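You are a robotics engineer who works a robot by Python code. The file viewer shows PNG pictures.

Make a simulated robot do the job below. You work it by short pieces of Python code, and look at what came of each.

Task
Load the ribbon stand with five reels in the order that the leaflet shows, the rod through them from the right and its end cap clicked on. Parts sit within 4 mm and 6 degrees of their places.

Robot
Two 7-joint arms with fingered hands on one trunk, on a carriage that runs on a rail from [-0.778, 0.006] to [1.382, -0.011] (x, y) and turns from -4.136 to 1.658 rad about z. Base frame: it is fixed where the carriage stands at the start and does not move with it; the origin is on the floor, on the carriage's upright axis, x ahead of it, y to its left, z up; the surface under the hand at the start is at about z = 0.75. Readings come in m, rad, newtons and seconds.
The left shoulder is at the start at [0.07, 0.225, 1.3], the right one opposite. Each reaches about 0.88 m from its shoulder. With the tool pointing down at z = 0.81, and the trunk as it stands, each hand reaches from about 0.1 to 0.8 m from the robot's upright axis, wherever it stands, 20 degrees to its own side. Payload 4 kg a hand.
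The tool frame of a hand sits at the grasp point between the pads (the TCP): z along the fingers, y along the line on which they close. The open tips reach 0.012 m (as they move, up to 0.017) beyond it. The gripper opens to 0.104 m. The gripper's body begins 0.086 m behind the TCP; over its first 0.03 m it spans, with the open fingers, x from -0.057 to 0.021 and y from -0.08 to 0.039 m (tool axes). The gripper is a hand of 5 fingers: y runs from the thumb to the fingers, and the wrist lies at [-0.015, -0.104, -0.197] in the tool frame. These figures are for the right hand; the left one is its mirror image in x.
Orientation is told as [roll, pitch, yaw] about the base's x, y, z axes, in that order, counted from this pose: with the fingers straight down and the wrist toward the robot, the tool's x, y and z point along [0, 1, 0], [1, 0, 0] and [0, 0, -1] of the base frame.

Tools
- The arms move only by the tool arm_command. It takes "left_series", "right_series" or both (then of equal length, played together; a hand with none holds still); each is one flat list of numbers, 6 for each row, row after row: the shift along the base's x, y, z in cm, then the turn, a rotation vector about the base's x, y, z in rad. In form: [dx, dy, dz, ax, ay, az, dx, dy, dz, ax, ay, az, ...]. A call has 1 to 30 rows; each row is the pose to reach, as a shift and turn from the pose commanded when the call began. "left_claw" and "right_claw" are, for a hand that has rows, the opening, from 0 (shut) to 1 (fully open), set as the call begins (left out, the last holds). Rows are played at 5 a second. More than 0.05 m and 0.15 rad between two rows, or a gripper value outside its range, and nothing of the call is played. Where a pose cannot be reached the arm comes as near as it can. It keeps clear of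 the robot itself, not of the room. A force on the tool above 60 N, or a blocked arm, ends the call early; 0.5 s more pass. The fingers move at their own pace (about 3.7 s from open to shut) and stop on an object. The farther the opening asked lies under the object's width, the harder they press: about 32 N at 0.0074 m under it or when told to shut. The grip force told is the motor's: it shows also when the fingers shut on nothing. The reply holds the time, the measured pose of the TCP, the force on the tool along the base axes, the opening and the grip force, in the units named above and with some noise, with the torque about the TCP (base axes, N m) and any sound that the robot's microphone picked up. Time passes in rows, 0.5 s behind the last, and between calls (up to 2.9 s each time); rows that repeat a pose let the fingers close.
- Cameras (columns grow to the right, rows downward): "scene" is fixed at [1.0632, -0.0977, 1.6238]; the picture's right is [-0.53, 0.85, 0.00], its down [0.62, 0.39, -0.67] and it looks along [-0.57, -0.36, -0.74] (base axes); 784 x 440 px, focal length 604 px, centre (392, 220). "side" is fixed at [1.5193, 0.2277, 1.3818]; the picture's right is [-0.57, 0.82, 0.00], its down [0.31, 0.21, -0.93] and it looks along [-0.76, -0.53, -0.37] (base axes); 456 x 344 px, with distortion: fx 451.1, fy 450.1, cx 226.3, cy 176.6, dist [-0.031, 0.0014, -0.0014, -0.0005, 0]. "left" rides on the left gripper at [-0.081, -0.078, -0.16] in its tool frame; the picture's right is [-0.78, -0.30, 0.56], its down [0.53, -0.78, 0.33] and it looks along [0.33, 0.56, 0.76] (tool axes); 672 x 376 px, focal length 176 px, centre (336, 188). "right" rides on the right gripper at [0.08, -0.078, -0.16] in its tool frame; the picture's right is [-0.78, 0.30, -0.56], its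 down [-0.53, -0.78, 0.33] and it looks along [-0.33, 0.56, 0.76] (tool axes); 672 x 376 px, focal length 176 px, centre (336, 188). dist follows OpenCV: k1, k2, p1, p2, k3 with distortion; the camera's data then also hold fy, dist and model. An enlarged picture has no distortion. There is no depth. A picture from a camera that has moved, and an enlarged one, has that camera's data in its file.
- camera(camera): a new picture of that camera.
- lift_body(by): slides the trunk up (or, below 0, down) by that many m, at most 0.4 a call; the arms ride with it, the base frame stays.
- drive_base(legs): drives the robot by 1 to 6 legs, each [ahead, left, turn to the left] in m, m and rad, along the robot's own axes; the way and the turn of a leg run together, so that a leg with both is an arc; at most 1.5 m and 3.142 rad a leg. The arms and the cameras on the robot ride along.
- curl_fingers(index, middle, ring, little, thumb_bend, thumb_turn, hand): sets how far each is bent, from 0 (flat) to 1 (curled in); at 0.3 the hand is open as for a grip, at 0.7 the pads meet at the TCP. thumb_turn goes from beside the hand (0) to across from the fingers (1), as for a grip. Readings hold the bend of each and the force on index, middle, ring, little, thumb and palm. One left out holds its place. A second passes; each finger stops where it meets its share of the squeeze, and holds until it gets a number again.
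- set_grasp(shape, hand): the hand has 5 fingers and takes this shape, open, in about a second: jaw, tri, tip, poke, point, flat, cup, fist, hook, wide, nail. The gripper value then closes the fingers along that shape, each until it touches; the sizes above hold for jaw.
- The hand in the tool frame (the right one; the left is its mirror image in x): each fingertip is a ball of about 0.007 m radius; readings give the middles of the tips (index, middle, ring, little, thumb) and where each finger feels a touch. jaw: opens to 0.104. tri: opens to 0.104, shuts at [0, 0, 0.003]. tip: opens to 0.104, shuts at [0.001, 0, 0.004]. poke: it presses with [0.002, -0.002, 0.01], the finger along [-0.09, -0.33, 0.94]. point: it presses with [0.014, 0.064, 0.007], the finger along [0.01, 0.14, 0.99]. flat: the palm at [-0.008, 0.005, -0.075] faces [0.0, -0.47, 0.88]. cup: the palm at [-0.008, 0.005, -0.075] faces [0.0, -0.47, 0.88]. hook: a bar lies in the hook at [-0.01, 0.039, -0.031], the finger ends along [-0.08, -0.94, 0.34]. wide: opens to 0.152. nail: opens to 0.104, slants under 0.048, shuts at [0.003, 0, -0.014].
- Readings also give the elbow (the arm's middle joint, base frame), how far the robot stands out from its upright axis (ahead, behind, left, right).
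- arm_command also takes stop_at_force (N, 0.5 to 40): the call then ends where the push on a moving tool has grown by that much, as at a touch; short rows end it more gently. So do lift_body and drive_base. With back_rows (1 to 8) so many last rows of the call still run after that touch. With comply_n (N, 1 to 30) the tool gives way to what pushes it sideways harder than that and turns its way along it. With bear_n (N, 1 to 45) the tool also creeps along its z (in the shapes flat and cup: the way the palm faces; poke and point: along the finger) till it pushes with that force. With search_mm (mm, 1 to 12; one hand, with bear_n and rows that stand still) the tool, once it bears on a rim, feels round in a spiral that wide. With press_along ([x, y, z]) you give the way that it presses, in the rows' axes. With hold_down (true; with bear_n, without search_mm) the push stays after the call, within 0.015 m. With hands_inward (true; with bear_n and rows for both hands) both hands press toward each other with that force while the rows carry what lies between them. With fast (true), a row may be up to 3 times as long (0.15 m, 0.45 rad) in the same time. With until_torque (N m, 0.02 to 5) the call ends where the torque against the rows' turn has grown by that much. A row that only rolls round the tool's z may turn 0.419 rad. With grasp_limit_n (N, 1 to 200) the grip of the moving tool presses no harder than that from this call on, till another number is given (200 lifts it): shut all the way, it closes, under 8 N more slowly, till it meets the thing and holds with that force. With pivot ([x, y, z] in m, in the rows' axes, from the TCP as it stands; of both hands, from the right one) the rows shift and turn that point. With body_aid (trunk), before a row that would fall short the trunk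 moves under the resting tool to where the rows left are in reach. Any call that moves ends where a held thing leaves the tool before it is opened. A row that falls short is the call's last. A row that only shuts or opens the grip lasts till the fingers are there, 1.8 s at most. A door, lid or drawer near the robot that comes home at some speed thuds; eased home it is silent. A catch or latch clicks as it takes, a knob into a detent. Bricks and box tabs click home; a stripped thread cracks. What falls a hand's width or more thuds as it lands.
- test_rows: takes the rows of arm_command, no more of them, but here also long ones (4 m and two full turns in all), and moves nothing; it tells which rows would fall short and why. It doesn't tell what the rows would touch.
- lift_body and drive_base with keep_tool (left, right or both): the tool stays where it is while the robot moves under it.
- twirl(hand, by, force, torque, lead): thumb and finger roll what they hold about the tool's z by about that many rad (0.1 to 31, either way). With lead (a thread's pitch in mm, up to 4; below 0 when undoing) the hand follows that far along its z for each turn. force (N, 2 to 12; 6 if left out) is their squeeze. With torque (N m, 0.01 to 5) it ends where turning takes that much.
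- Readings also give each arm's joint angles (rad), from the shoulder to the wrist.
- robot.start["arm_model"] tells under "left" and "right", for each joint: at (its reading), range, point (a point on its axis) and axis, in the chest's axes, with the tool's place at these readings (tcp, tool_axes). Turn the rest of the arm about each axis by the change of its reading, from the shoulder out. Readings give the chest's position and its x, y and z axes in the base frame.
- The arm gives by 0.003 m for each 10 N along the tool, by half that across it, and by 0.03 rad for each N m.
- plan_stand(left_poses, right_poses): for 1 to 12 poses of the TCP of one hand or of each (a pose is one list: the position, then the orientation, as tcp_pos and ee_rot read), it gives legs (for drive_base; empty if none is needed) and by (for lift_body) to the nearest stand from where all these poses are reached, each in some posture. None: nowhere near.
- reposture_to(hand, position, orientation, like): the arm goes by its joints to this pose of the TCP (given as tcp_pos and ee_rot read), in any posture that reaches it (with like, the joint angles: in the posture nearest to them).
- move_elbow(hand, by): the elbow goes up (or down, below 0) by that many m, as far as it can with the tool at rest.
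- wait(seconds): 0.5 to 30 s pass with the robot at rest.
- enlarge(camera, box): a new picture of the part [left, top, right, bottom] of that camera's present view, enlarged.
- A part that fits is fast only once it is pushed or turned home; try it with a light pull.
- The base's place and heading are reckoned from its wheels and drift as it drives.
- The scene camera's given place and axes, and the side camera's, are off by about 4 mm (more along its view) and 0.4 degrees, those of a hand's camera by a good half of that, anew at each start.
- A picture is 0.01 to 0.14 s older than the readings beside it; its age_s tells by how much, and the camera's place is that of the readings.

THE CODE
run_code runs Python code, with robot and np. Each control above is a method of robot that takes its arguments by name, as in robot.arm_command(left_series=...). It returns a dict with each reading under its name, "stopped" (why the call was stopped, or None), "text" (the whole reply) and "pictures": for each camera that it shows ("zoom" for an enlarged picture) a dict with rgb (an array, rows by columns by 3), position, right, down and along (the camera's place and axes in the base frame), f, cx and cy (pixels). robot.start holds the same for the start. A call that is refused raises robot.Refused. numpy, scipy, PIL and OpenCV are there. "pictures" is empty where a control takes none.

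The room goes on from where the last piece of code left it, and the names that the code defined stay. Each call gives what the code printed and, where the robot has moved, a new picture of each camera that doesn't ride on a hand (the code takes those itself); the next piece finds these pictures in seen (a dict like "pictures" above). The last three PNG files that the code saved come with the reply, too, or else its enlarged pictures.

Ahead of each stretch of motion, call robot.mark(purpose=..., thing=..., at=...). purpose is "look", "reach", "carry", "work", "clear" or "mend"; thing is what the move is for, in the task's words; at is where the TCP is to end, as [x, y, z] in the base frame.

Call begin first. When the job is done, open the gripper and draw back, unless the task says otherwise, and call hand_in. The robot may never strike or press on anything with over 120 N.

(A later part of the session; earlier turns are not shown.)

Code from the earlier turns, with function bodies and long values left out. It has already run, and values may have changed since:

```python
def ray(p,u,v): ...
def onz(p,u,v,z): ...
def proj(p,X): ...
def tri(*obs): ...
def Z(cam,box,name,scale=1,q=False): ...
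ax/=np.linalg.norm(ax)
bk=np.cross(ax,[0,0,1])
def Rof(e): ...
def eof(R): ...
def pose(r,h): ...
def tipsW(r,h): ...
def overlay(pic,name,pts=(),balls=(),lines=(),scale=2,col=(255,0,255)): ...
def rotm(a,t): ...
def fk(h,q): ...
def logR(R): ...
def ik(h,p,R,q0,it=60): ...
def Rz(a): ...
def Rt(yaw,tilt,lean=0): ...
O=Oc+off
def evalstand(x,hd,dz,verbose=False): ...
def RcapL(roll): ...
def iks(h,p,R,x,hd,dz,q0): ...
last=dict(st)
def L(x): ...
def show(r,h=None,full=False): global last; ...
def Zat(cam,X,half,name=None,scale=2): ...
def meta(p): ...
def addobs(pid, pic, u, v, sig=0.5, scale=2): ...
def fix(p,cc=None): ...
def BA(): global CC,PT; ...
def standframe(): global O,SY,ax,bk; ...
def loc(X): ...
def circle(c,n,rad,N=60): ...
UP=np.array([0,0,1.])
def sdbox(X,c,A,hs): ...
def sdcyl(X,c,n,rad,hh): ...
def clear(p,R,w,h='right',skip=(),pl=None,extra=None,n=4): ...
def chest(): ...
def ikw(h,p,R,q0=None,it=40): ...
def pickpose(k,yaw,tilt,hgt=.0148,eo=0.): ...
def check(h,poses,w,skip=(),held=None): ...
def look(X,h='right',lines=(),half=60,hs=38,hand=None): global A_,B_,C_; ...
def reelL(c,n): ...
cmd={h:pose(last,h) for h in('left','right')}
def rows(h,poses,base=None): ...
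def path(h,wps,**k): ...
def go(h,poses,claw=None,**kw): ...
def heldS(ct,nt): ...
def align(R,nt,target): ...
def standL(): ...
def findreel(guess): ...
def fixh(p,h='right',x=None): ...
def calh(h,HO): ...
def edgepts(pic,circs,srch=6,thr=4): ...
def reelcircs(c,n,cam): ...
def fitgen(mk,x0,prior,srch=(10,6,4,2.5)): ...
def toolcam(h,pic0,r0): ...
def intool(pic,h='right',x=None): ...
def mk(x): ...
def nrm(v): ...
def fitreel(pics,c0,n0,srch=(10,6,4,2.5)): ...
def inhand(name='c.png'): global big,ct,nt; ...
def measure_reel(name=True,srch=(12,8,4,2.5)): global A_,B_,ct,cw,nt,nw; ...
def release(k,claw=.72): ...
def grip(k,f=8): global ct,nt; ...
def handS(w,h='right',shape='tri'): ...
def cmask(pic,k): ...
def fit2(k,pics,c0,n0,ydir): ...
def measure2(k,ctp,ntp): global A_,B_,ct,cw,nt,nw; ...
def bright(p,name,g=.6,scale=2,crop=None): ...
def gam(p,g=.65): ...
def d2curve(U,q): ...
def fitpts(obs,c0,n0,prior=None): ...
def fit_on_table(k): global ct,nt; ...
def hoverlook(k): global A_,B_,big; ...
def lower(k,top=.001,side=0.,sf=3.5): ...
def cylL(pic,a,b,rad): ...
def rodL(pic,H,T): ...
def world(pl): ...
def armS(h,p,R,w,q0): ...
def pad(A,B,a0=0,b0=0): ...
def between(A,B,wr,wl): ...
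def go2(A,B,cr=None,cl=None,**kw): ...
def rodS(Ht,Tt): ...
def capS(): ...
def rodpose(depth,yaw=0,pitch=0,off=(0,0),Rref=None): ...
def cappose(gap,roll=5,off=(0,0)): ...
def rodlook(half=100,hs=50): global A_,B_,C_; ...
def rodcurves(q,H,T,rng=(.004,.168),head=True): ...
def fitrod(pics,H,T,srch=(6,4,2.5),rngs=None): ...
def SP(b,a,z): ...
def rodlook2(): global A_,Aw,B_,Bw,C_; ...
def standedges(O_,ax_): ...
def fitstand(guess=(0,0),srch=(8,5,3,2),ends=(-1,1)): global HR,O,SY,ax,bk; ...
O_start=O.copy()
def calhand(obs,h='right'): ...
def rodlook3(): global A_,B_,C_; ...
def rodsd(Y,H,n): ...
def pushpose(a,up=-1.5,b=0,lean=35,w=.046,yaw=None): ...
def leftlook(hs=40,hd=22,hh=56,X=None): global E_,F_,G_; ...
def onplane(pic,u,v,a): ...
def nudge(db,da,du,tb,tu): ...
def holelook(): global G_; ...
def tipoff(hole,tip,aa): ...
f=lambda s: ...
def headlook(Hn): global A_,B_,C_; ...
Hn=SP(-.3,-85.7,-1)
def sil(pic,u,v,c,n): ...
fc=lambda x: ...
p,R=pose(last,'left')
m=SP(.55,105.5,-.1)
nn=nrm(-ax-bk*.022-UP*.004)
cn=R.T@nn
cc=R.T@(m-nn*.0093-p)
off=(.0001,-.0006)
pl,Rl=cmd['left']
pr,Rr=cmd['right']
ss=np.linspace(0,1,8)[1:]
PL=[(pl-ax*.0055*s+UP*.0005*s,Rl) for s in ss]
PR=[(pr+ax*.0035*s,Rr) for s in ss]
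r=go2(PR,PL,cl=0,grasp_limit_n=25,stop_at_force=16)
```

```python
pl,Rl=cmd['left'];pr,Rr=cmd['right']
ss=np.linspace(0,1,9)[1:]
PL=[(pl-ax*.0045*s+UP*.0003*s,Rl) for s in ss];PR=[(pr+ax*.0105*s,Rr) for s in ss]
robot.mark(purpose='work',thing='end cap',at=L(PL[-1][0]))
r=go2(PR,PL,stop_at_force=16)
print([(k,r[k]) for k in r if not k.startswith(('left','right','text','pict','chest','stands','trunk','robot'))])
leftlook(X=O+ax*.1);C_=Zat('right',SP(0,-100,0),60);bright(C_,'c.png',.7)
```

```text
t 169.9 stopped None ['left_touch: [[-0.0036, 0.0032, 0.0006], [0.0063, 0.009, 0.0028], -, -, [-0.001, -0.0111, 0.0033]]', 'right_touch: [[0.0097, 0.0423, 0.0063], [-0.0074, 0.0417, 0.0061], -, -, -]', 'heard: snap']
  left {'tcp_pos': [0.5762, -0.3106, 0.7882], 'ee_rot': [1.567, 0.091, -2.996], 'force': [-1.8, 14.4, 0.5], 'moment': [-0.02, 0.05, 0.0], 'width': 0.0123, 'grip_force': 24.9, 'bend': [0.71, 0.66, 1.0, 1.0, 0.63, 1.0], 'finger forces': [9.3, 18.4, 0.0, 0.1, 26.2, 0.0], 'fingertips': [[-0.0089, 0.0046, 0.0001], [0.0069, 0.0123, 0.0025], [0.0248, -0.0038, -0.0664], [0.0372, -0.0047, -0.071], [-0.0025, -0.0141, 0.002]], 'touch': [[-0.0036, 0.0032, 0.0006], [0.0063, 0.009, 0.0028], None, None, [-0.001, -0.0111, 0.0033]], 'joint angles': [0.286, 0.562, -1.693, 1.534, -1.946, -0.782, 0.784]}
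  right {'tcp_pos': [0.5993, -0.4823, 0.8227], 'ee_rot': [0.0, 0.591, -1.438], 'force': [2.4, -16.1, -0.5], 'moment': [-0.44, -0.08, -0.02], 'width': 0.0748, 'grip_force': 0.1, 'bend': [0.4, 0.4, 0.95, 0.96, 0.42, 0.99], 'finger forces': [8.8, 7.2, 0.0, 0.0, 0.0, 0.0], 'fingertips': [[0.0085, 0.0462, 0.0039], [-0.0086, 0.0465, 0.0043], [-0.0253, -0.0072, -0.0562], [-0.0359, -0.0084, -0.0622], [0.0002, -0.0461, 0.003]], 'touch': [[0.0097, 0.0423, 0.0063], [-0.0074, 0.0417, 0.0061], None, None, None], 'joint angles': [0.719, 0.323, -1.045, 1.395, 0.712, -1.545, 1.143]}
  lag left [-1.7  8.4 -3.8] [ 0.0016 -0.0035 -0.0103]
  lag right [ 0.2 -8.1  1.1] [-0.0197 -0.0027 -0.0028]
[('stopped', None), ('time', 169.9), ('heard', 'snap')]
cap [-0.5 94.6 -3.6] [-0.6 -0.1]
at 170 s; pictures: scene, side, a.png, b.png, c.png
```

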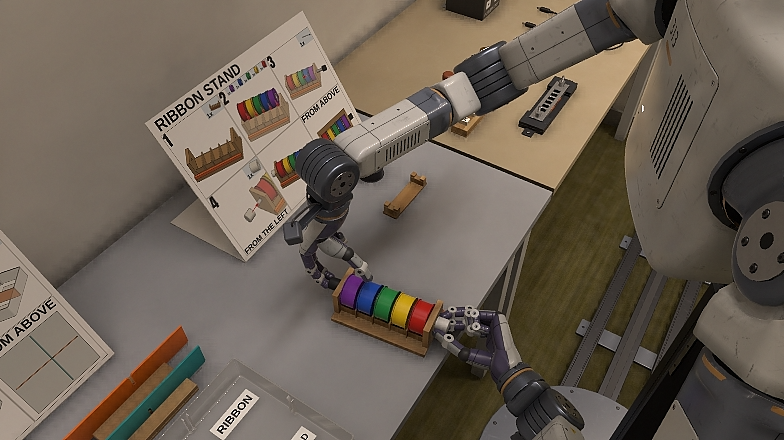

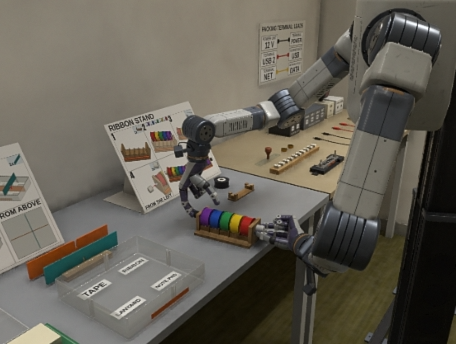

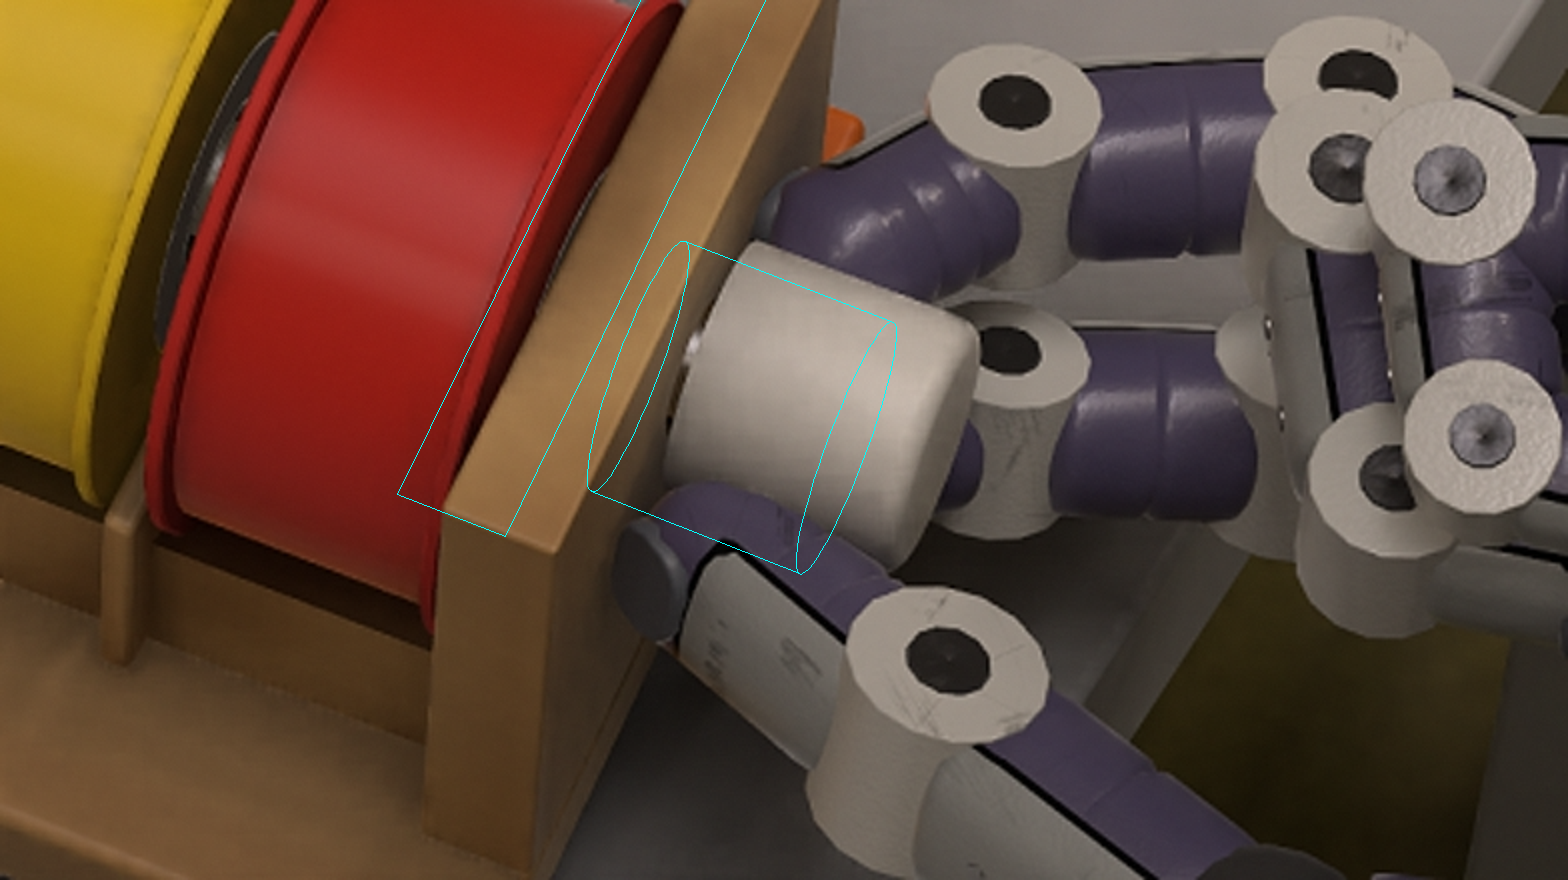

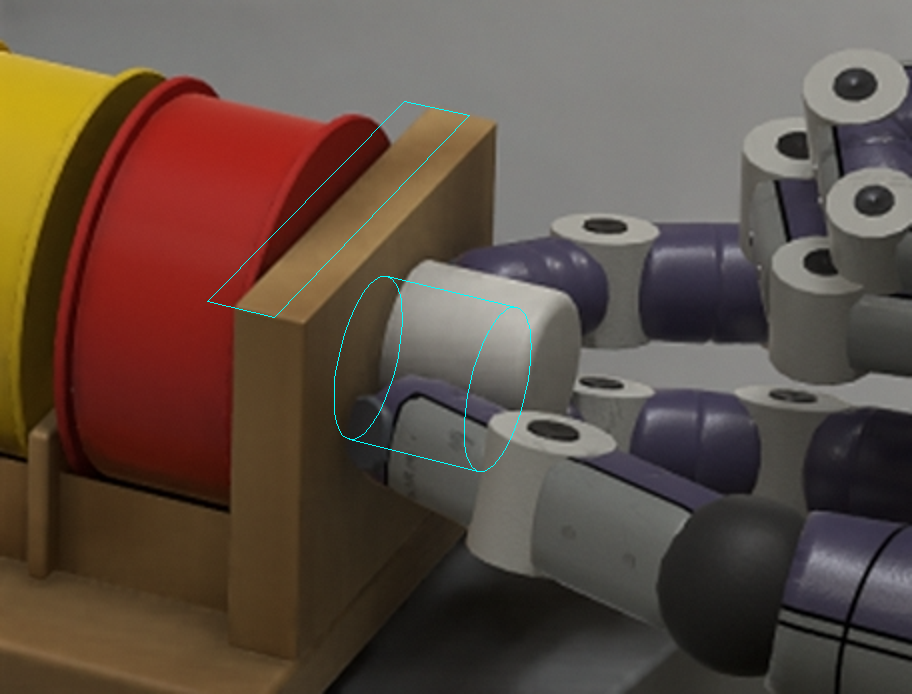

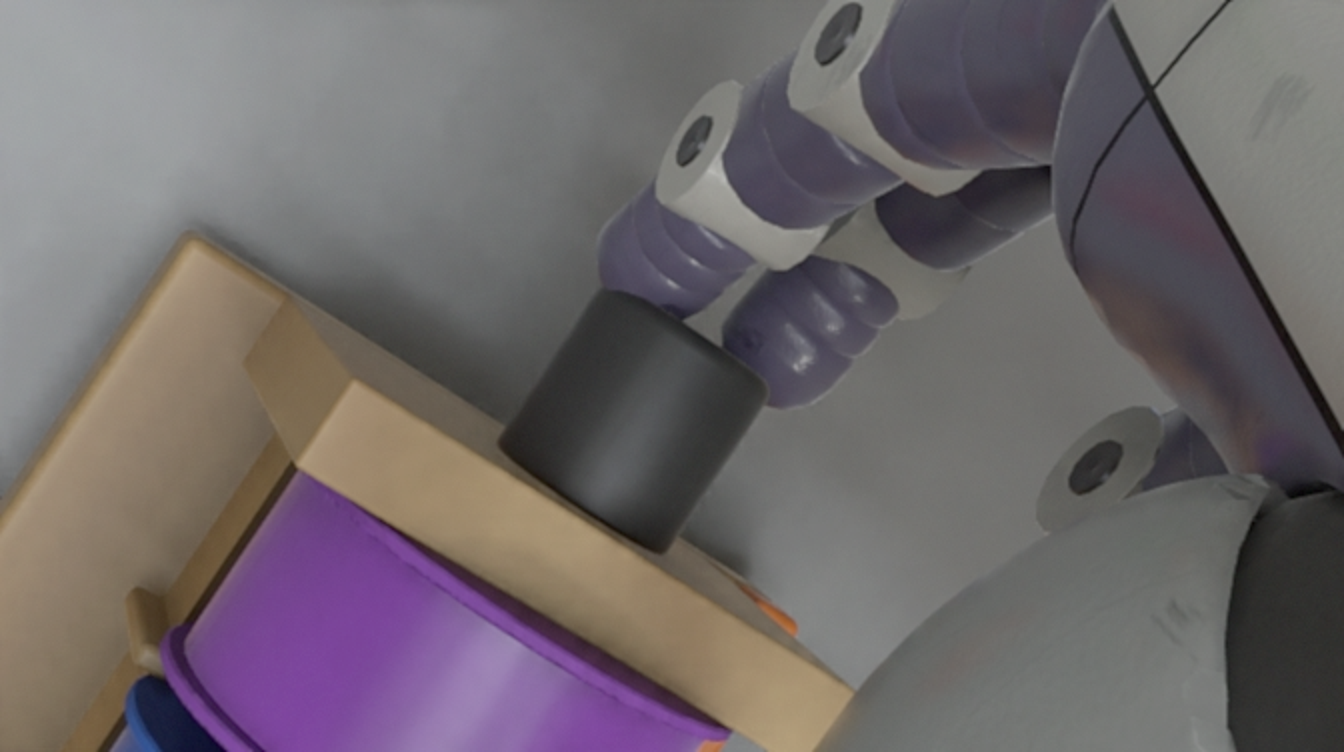

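```python
pl,Rl=pose(last,'left');pr,Rr=pose(last,'right')
PR=path('right',[(pr-ax*.003,Rr)],N=5);PL=path('left',[(pl-ax*.002+UP*.0005,Rl)],N=5)
PR+=[(pr-ax*.006,Rr),(pr-ax*.01,Rr),(pr-ax*.013,Rr),(pr-ax*.014,Rr)]
PL+=[(pl+ax*s+UP*.0005,Rl) for s in(0,.002,.0035,.0045)]
robot.mark(purpose='work',thing='end cap',at=L(PL[-1][0]))
r=go2(PR,PL,cl=0,grasp_limit_n=12)
print(r.get('heard'))
leftlook(X=O+ax*.1);C_=Zat('right',SP(0,-100,0),60);bright(C_,'c.png',.7)
```

```text
t 172.2 stopped None ['left_touch: [[-0.0027, 0.0057, 0.0029], [0.0066, 0.0104, 0.0038], -, -, [0.0023, -0.009, 0.0017]]']
  left {'tcp_pos': [0.5768, -0.307, 0.7889], 'ee_rot': [1.568, 0.091, -2.994], 'force': [-0.3, -2.2, 0.1], 'moment': [0.0, 0.01, -0.05], 'width': 0.0123, 'grip_force': 11.9, 'bend': [0.71, 0.64, 1.0, 1.0, 0.64, 1.0], 'finger forces': [4.8, 9.3, 0.1, 0.0, 8.6, 0.0], 'fingertips': [[-0.0078, 0.0073, 0.0039], [0.0079, 0.015, 0.0036], [0.0248, -0.0038, -0.0664], [0.0372, -0.0047, -0.071], [0.0007, -0.0141, 0.0035]], 'touch': [[-0.0027, 0.0057, 0.0029], [0.0066, 0.0104, 0.0038], None, None, [0.0023, -0.009, 0.0017]], 'joint angles': [0.281, 0.567, -1.696, 1.536, -1.951, -0.791, 0.784]}
  right {'tcp_pos': [0.5993, -0.4965, 0.8225], 'ee_rot': [0.002, 0.593, -1.432], 'force': [0.5, 0.5, 0.4], 'moment': [0.0, 0.0, -0.02], 'width': 0.0743, 'grip_force': 0.1, 'bend': [0.41, 0.41, 0.95, 0.96, 0.42, 0.99], 'finger forces': [0.0, 0.0, 0.0, 0.0, 0.0, 0.1], 'fingertips': [[0.0088, 0.0443, 0.0046], [-0.0083, 0.0451, 0.0048], [-0.0253, -0.0072, -0.0562], [-0.0359, -0.0084, -0.0622], [0.0002, -0.0461, 0.003]], 'joint angles': [0.74, 0.311, -1.038, 1.339, 0.724, -1.529, 1.105]}
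  lag left [ 1.2 -0.9  0.2] [-0.001  -0.0001  0.0019]
  lag right [-1.9 -0.3 -0.2] [ 0.0022 -0.0014  0.0049]
None
cap [ 0.6 98.1 -2.9] [-0.5 -0. ]
at 172 s; pictures: scene, side, a.png, b.png, c.png
```

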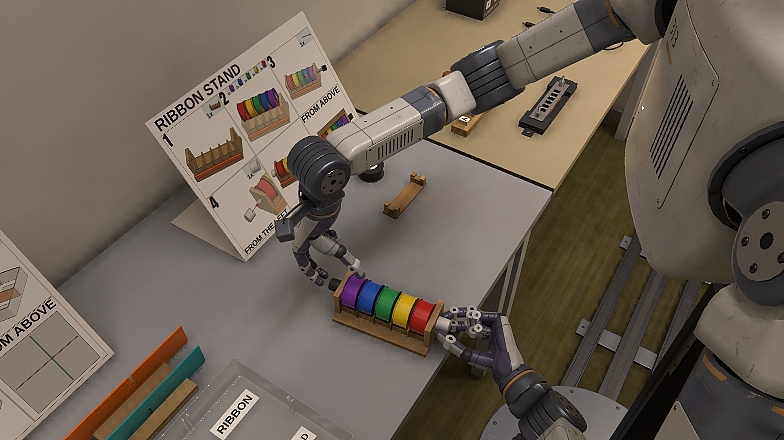

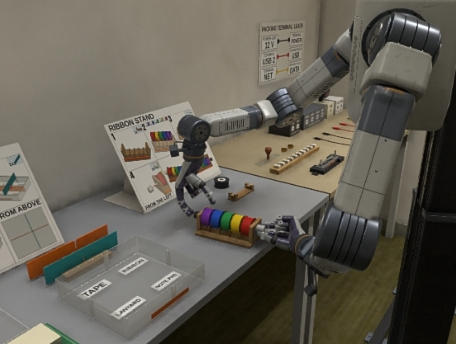

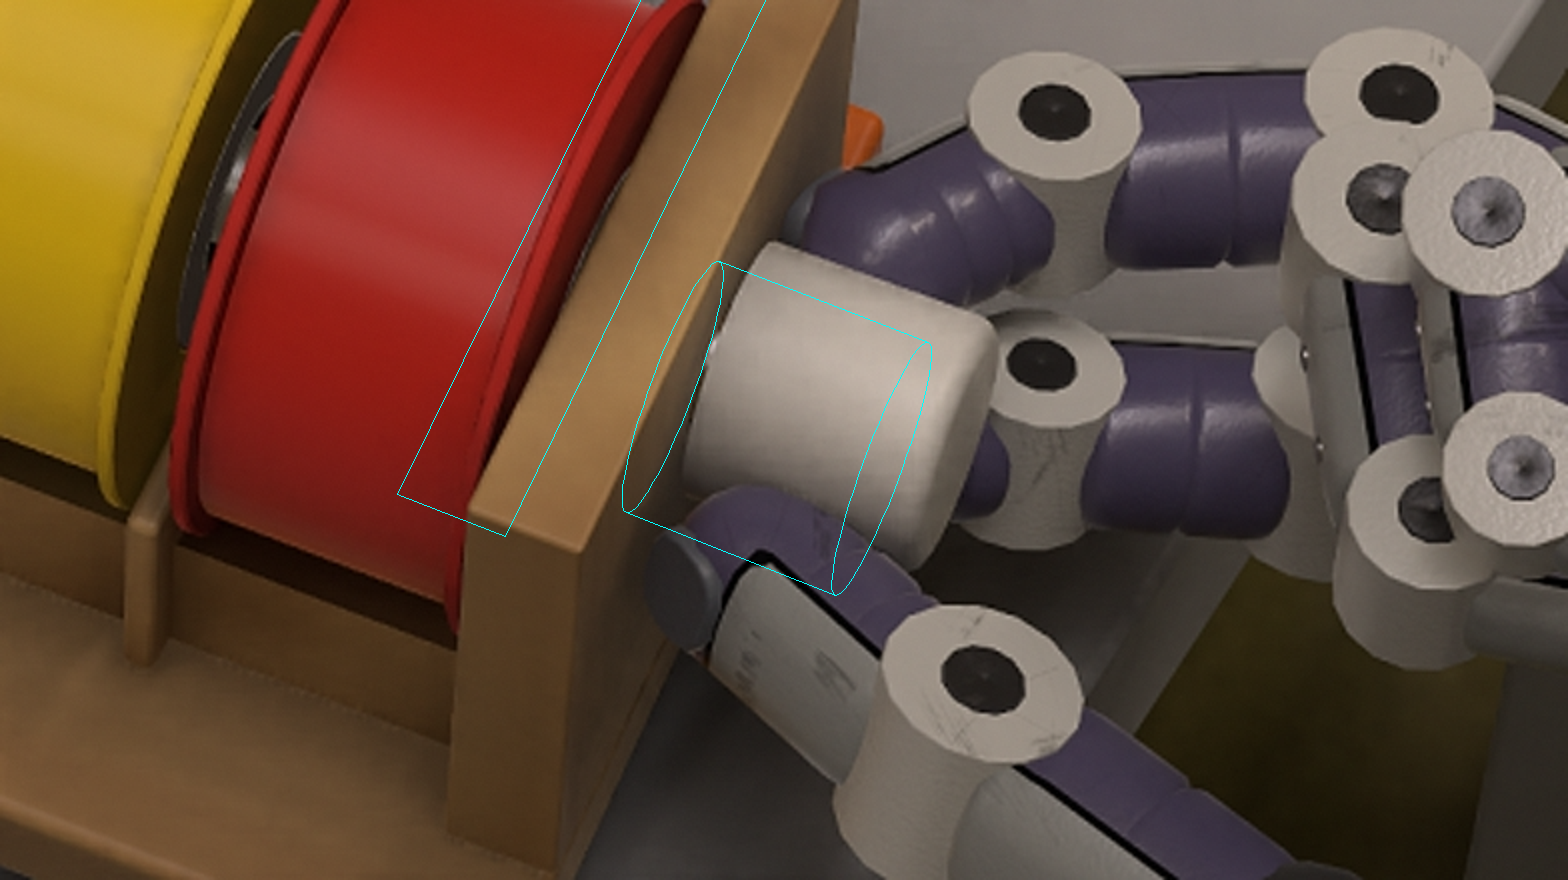

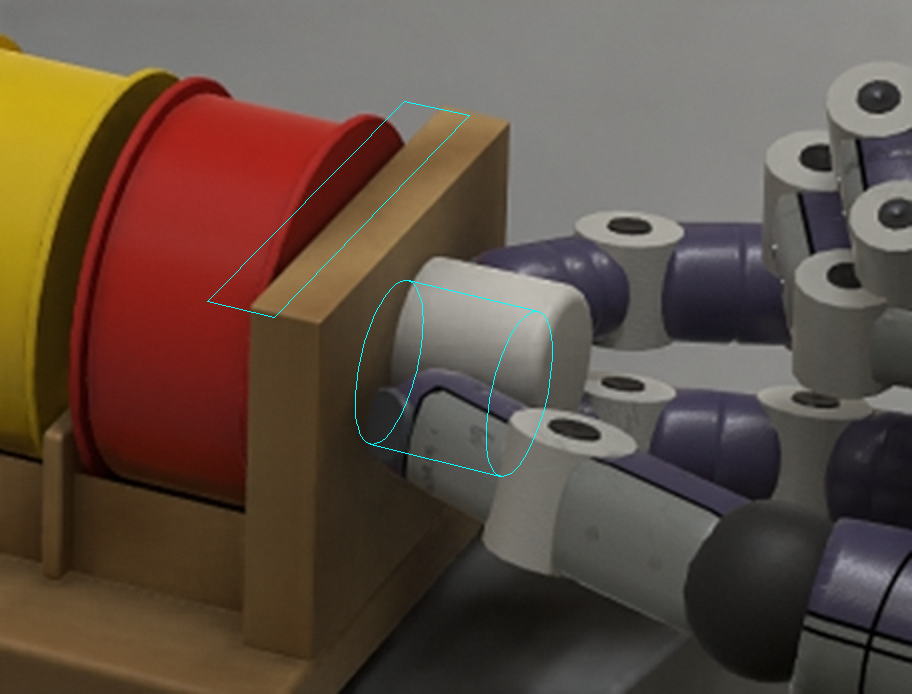

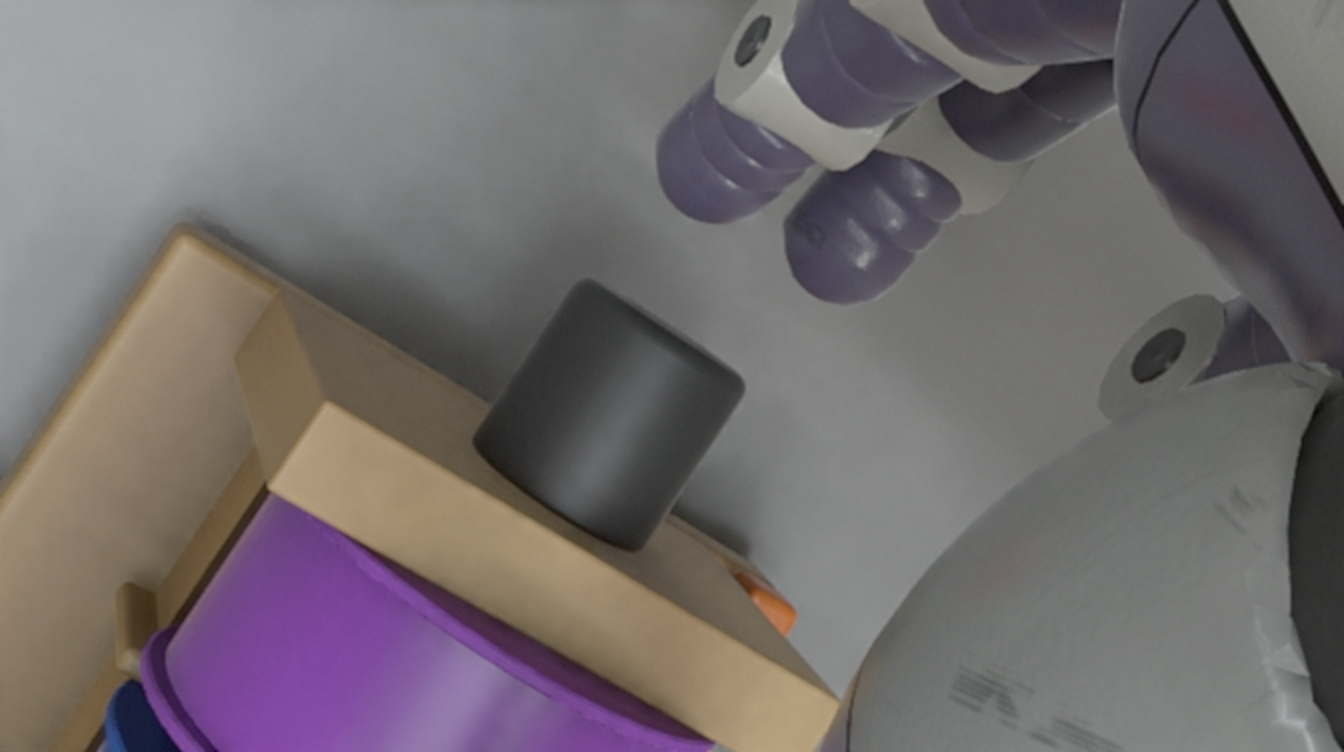

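```python
pics=fitstand(guess=(-.0007,.006))
pl,Rl=cmd['left'];pr,Rr=cmd['right']
PL=path('left',[(pl+ax*.03,Rl),(pl+ax*.075+UP*.04,Rl)],step=.02)
PR=path('right',[(pr-ax*.008+UP*.03,Rr),(pr-ax*.015+UP*.10,Rr)],step=.02)
PR,PL=pad(PR,PL)
o1=check('left',PL,.025);o2=check('right',PR,.046);b=between(PR,PL,.046,.025)
if o1[0] and o2[0] and b>50:
    robot.mark(purpose='clear',thing='end cap',at=L(PL[-1][0]))
    r=go('left',[cmd['left']],claw=.34);print(r.get('heard'))
    if max(r['left_finger forces'])<.5:
        r=go2(PR,PL,cl=.5);print(r.get('heard'))
```

```text
stand moved mm [-0.4499  5.599 ] deg 0.4 0.26 [63, 70] [ 0.5887 -0.4063  0.7938] 8.170777967071704
7 rows; nearest [((11.0, 'wallL', 5), 0), ((18.0, 'table', 2), 1), ((25.3, 'table', 2), 2), ((41.1, 'table', 2), 3)] q [ 0.13  0.7  -1.68  1.76 -1.97 -0.8   0.61]
every row is in reach
7 rows; nearest [((25.5, 'purple', 13), 0), ((38.7, 'wallR', 5), 1), ((47.6, 'wallR', 5), 2), ((60.5, 'wallR', 5), 3)] q [ 1.12  0.44 -1.37  1.48  1.12 -1.51  1.3 ]
every row is in reach
arm to arm [154, 178, 203, 222, 236, 244, 247]
t 173.8 stopped None []
  left {'tcp_pos': [0.577, -0.3055, 0.7871], 'ee_rot': [1.566, 0.091, -2.994], 'force': [-0.7, -1.0, 0.7], 'mean force': [0.31, -0.86, -0.28], 'moment': [0.03, -0.01, -0.03], 'width': 0.0357, 'grip_force': 0.0, 'bend': [0.56, 0.56, 0.95, 0.96, 0.56, 1.0], 'finger forces': [0.0, 0.1, 0.1, 0.1, 0.0, 0.0], 'fingertips': [[-0.0089, 0.0247, 0.0037], [0.0079, 0.0252, 0.0034], [0.025, -0.0068, -0.0564], [0.037, -0.0088, -0.0623], [0.0009, -0.025, 0.0026]], 'joint angles': [0.278, 0.567, -1.696, 1.536, -1.951, -0.792, 0.784]}
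  lag mm [ 1.4  0.6 -1.6] rad [0.001  0.0001 0.0021]
None
t 175.7 stopped None []
  left {'tcp_pos': [0.5648, -0.2325, 0.8283], 'ee_rot': [1.566, 0.091, -2.994], 'force': [0.1, -0.6, 0.6], 'moment': [0.0, 0.0, -0.01], 'width': 0.0506, 'grip_force': 0.0, 'bend': [0.5, 0.5, 0.95, 0.96, 0.52, 1.0], 'finger forces': [0.1, 0.0, 0.0, 0.1, 0.1, 0.0], 'fingertips': [[-0.0093, 0.0332, 0.0038], [0.0082, 0.0332, 0.0044], [0.0249, -0.0068, -0.055], [0.0356, -0.0078, -0.0619], [0.0005, -0.0338, 0.0031]], 'joint angles': [0.157, 0.698, -1.709, 1.761, -1.95, -0.822, 0.606]}
  right {'tcp_pos': [0.602, -0.511, 0.9212], 'ee_rot': [0.001, 0.594, -1.434], 'force': [-0.3, 0.8, -0.1], 'moment': [0.02, 0.01, -0.03], 'width': 0.0738, 'grip_force': 0.1, 'bend': [0.41, 0.41, 0.95, 0.96, 0.42, 0.99], 'finger forces': [0.1, 0.0, 0.0, 0.0, 0.0, 0.1], 'fingertips': [[0.0088, 0.0443, 0.0046], [-0.0083, 0.0451, 0.0048], [-0.0253, -0.0072, -0.0562], [-0.0359, -0.0084, -0.0622], [0.0002, -0.0461, 0.003]], 'joint angles': [0.85, 0.335, -0.955, 1.478, 0.806, -1.747, 1.129]}
  lag left [-0.1 -0.6 -0.4] [0.001  0.0001 0.0021]
  lag right [-1.3  0.  -1.5] [ 0.0031 -0.0004  0.0034]
None
at 176 s; pictures: scene, side, 411_zoom.png, 412_zoom.png
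```

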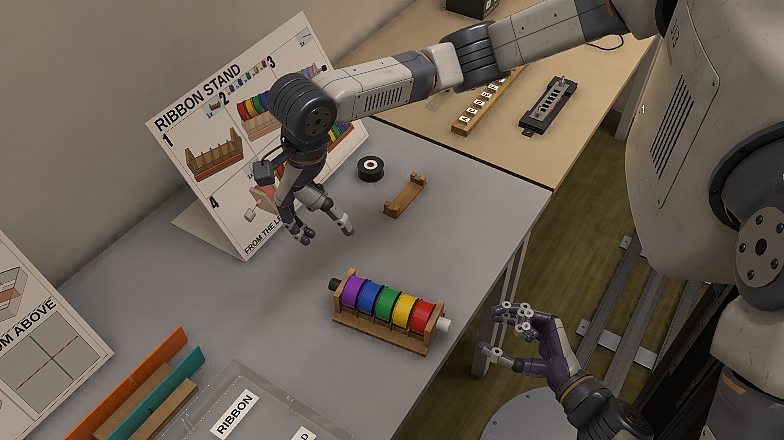

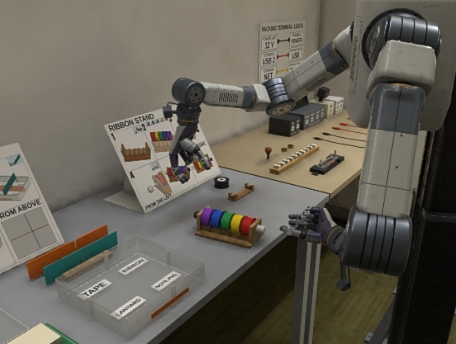

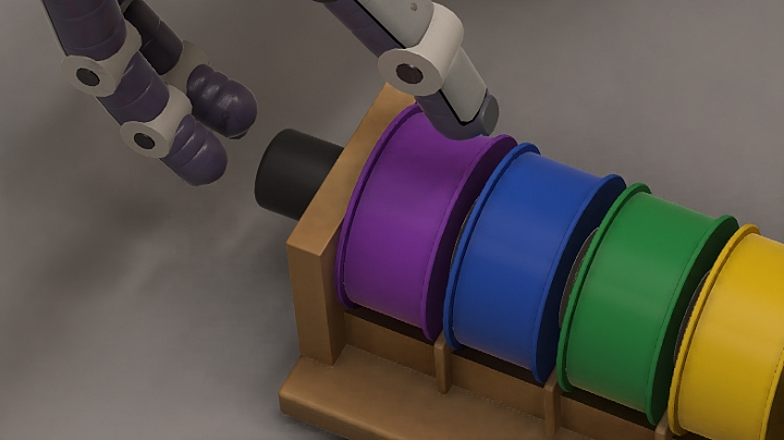

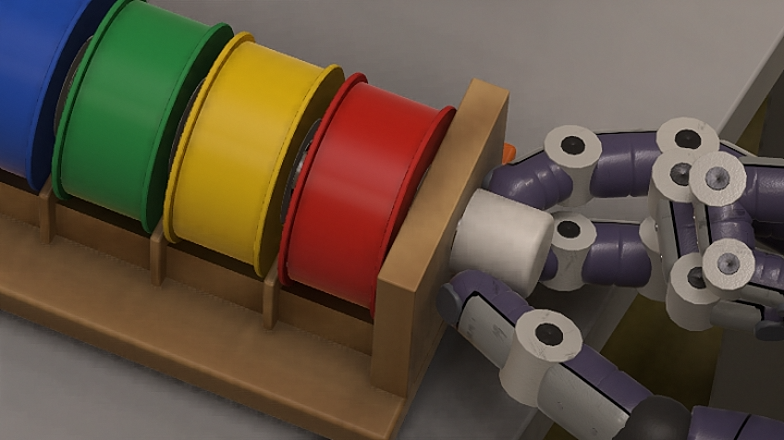

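```python
fitstand()
print('total shift mm',np.round((O-O_start)*1000,1))
for nm,a in zip(['red','yellow','green','blue','purple'],(62,31,0,-31,-62)):
    c0=SP(0,a,0);pics=[fix(Zat('scene',c0,50)),fix(Zat('side',c0,28))]
    c,n_,m_,k=fitreel(pics,c0,ax);print(nm,loc(c)-[0,a,0],round(np.degrees(np.arccos(abs(n_@ax))),1),m_,k)
A_=Zat('scene',O,85);B_=Zat('side',O,48);G_=Zat('left',O+ax*.09,50)
Ls=lambda q:cylL(q,SP(0,-85.7,-1),SP(0,-106,-1),.011)+cylL(q,SP(0,87.2,-1),SP(0,106.8,-1),.011)+standL()[:2]
overlay(fix(A_),'a.png',lines=Ls(fix(A_)));overlay(fix(B_),'b.png',lines=Ls(fix(B_)))
E_=Zat('scene',O+ax*.09,35,'c.png')
```

```text
stand moved mm [0.0437 0.0113] deg 0.02 0.32 [70, 70] [ 0.5888 -0.4063  0.7938] 8.19203986378609
total shift mm [-2.  13.7  0. ]
red [ 1.8 -1.4  5.8] 9.8 0.88 [234, 100]
yellow [-0.1 -0.1 -0.3] 0.7 1.13 [232, 136]
green [0.7 0.1 1. ] 2.2 1.17 [220, 137]
blue [ 0.5 -0.7  0.5] 2.4 0.95 [209, 138]
purple [ 3.3 -1.1  2.5] 7.0 1.02 [201, 140]
at 176 s; pictures: a.png, b.png, c.png
```

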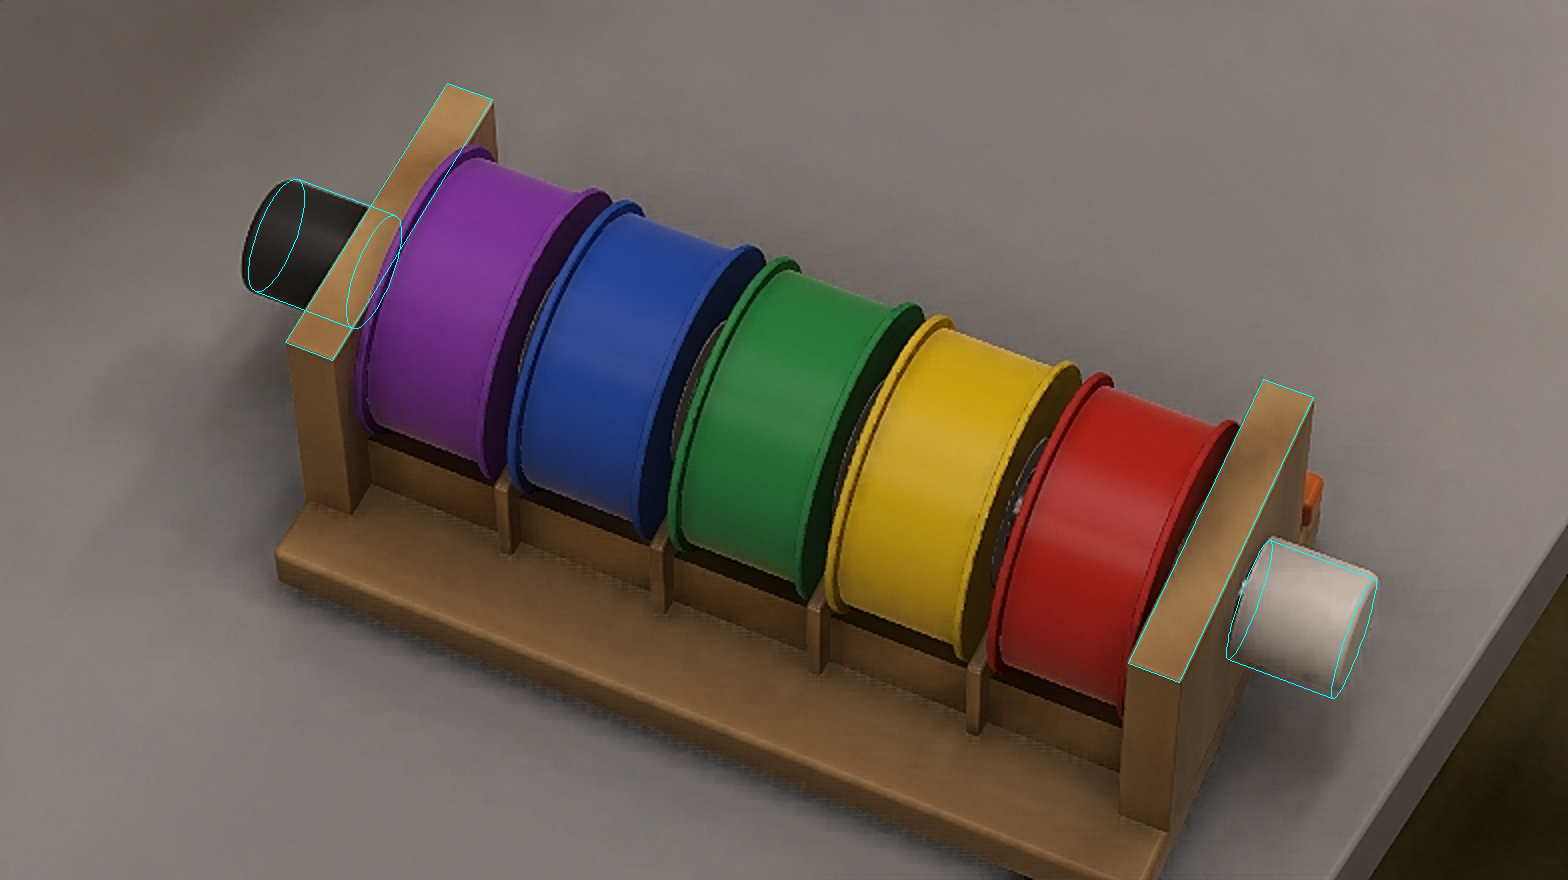

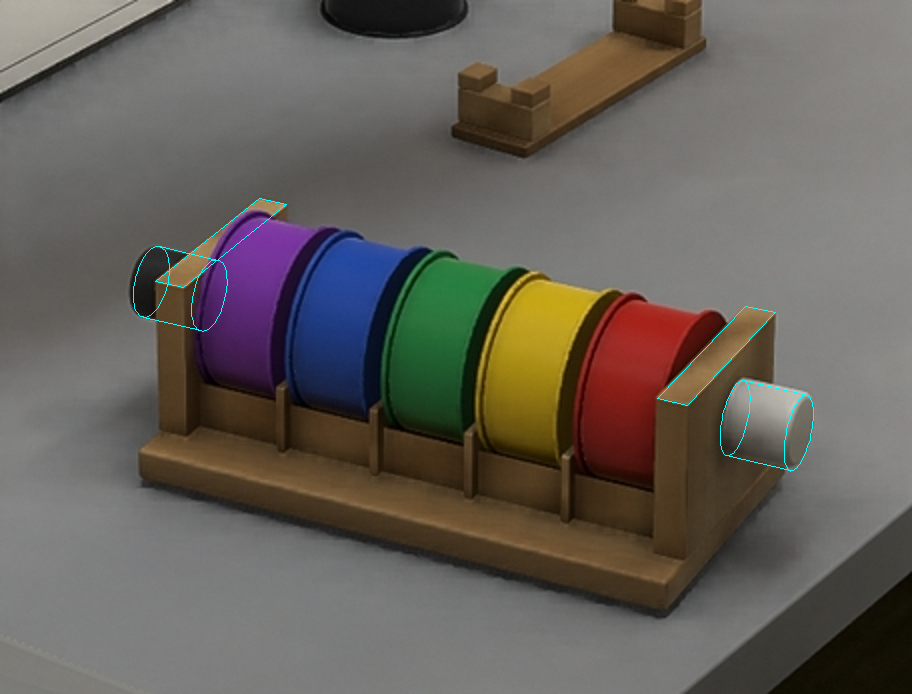

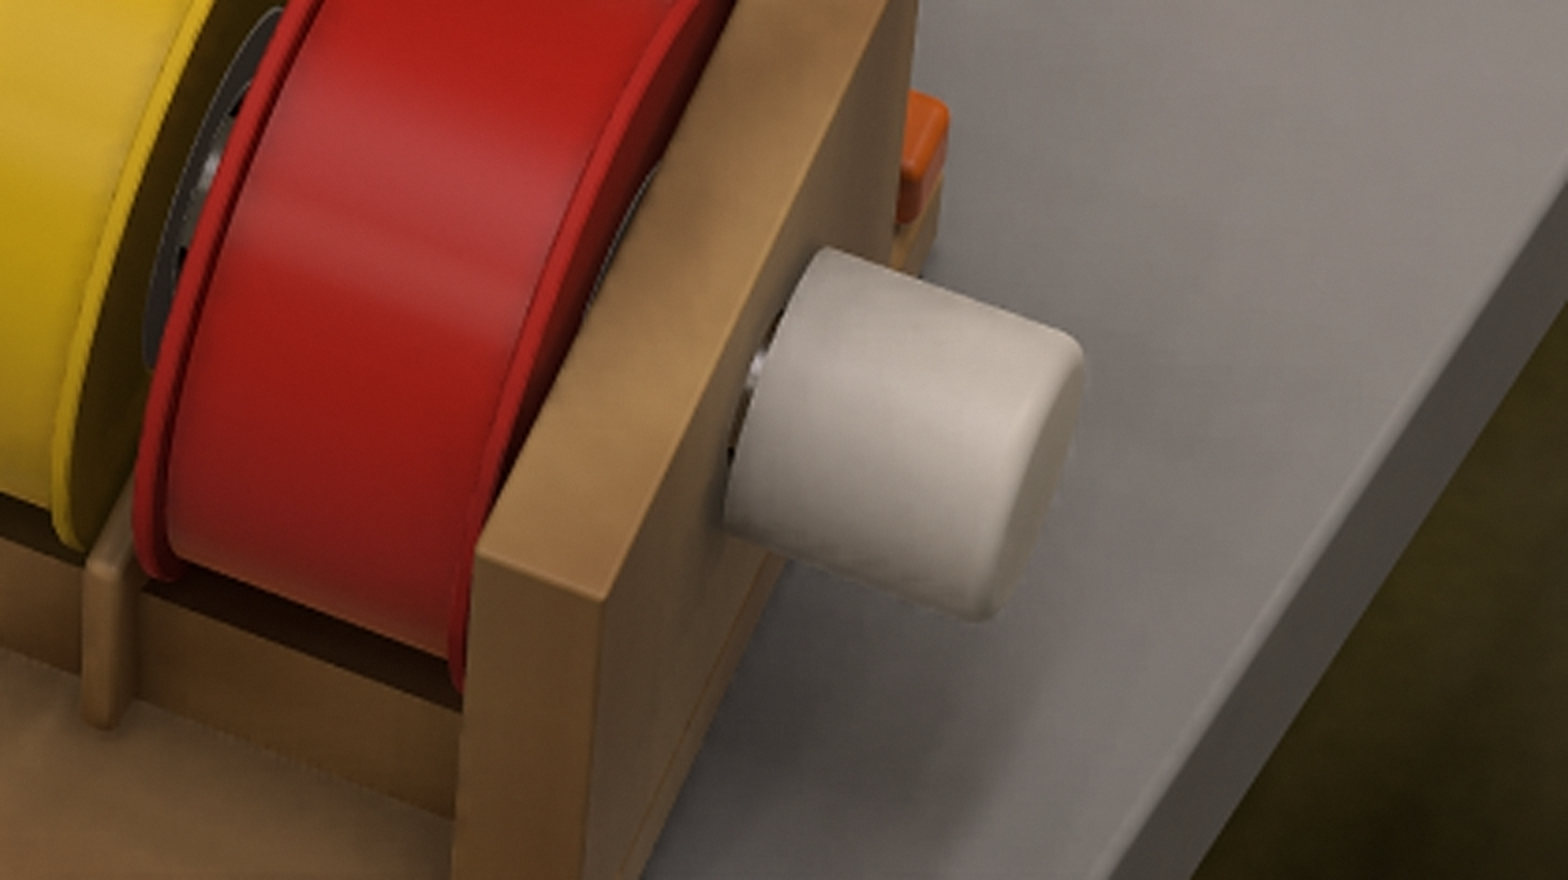

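```python
def reelL(a): return [circle(SP(0,a+s,0),ax,.028,72) for s in(-12.5,12.5)]
A_=Zat('scene',SP(0,58,5),48);B_=Zat('scene',SP(0,-58,5),48)
overlay(fix(A_),'a.png',lines=reelL(62));overlay(fix(B_),'b.png',lines=reelL(-62))
C_=Zat('right',SP(0,0,0),100);bright(C_,'c.png',.8)
for nm,a in(('red',62),('purple',-62)):
    for da in(-1,0,1):
        c0=SP(0,a+da,0);pics=[fix(A_ if a>0 else B_)]
        c,n_,m_,k=fitreel(pics,c0,ax,srch=(3,2.5,2));print(nm,loc(c)-[0,a,0],round(np.degrees(np.arccos(abs(n_@ax))),1),m_,k)
```

```text
red [-5.2 -2.8 -8.9] 0.4 0.65 [147]
red [12.2  3.  18.4] 2.1 0.85 [131]
red [-13.5  -4.4 -21.5] 0.9 0.42 [115]
purple [-4.7 -3.6 -7.2] 0.4 0.63 [151]
purple [-12.1  -6.9 -19.5] 0.5 0.38 [155]
purple [-3.8 -1.4 -6.7] 1.3 0.61 [139]
at 176 s; pictures: a.png, b.png, c.png
```

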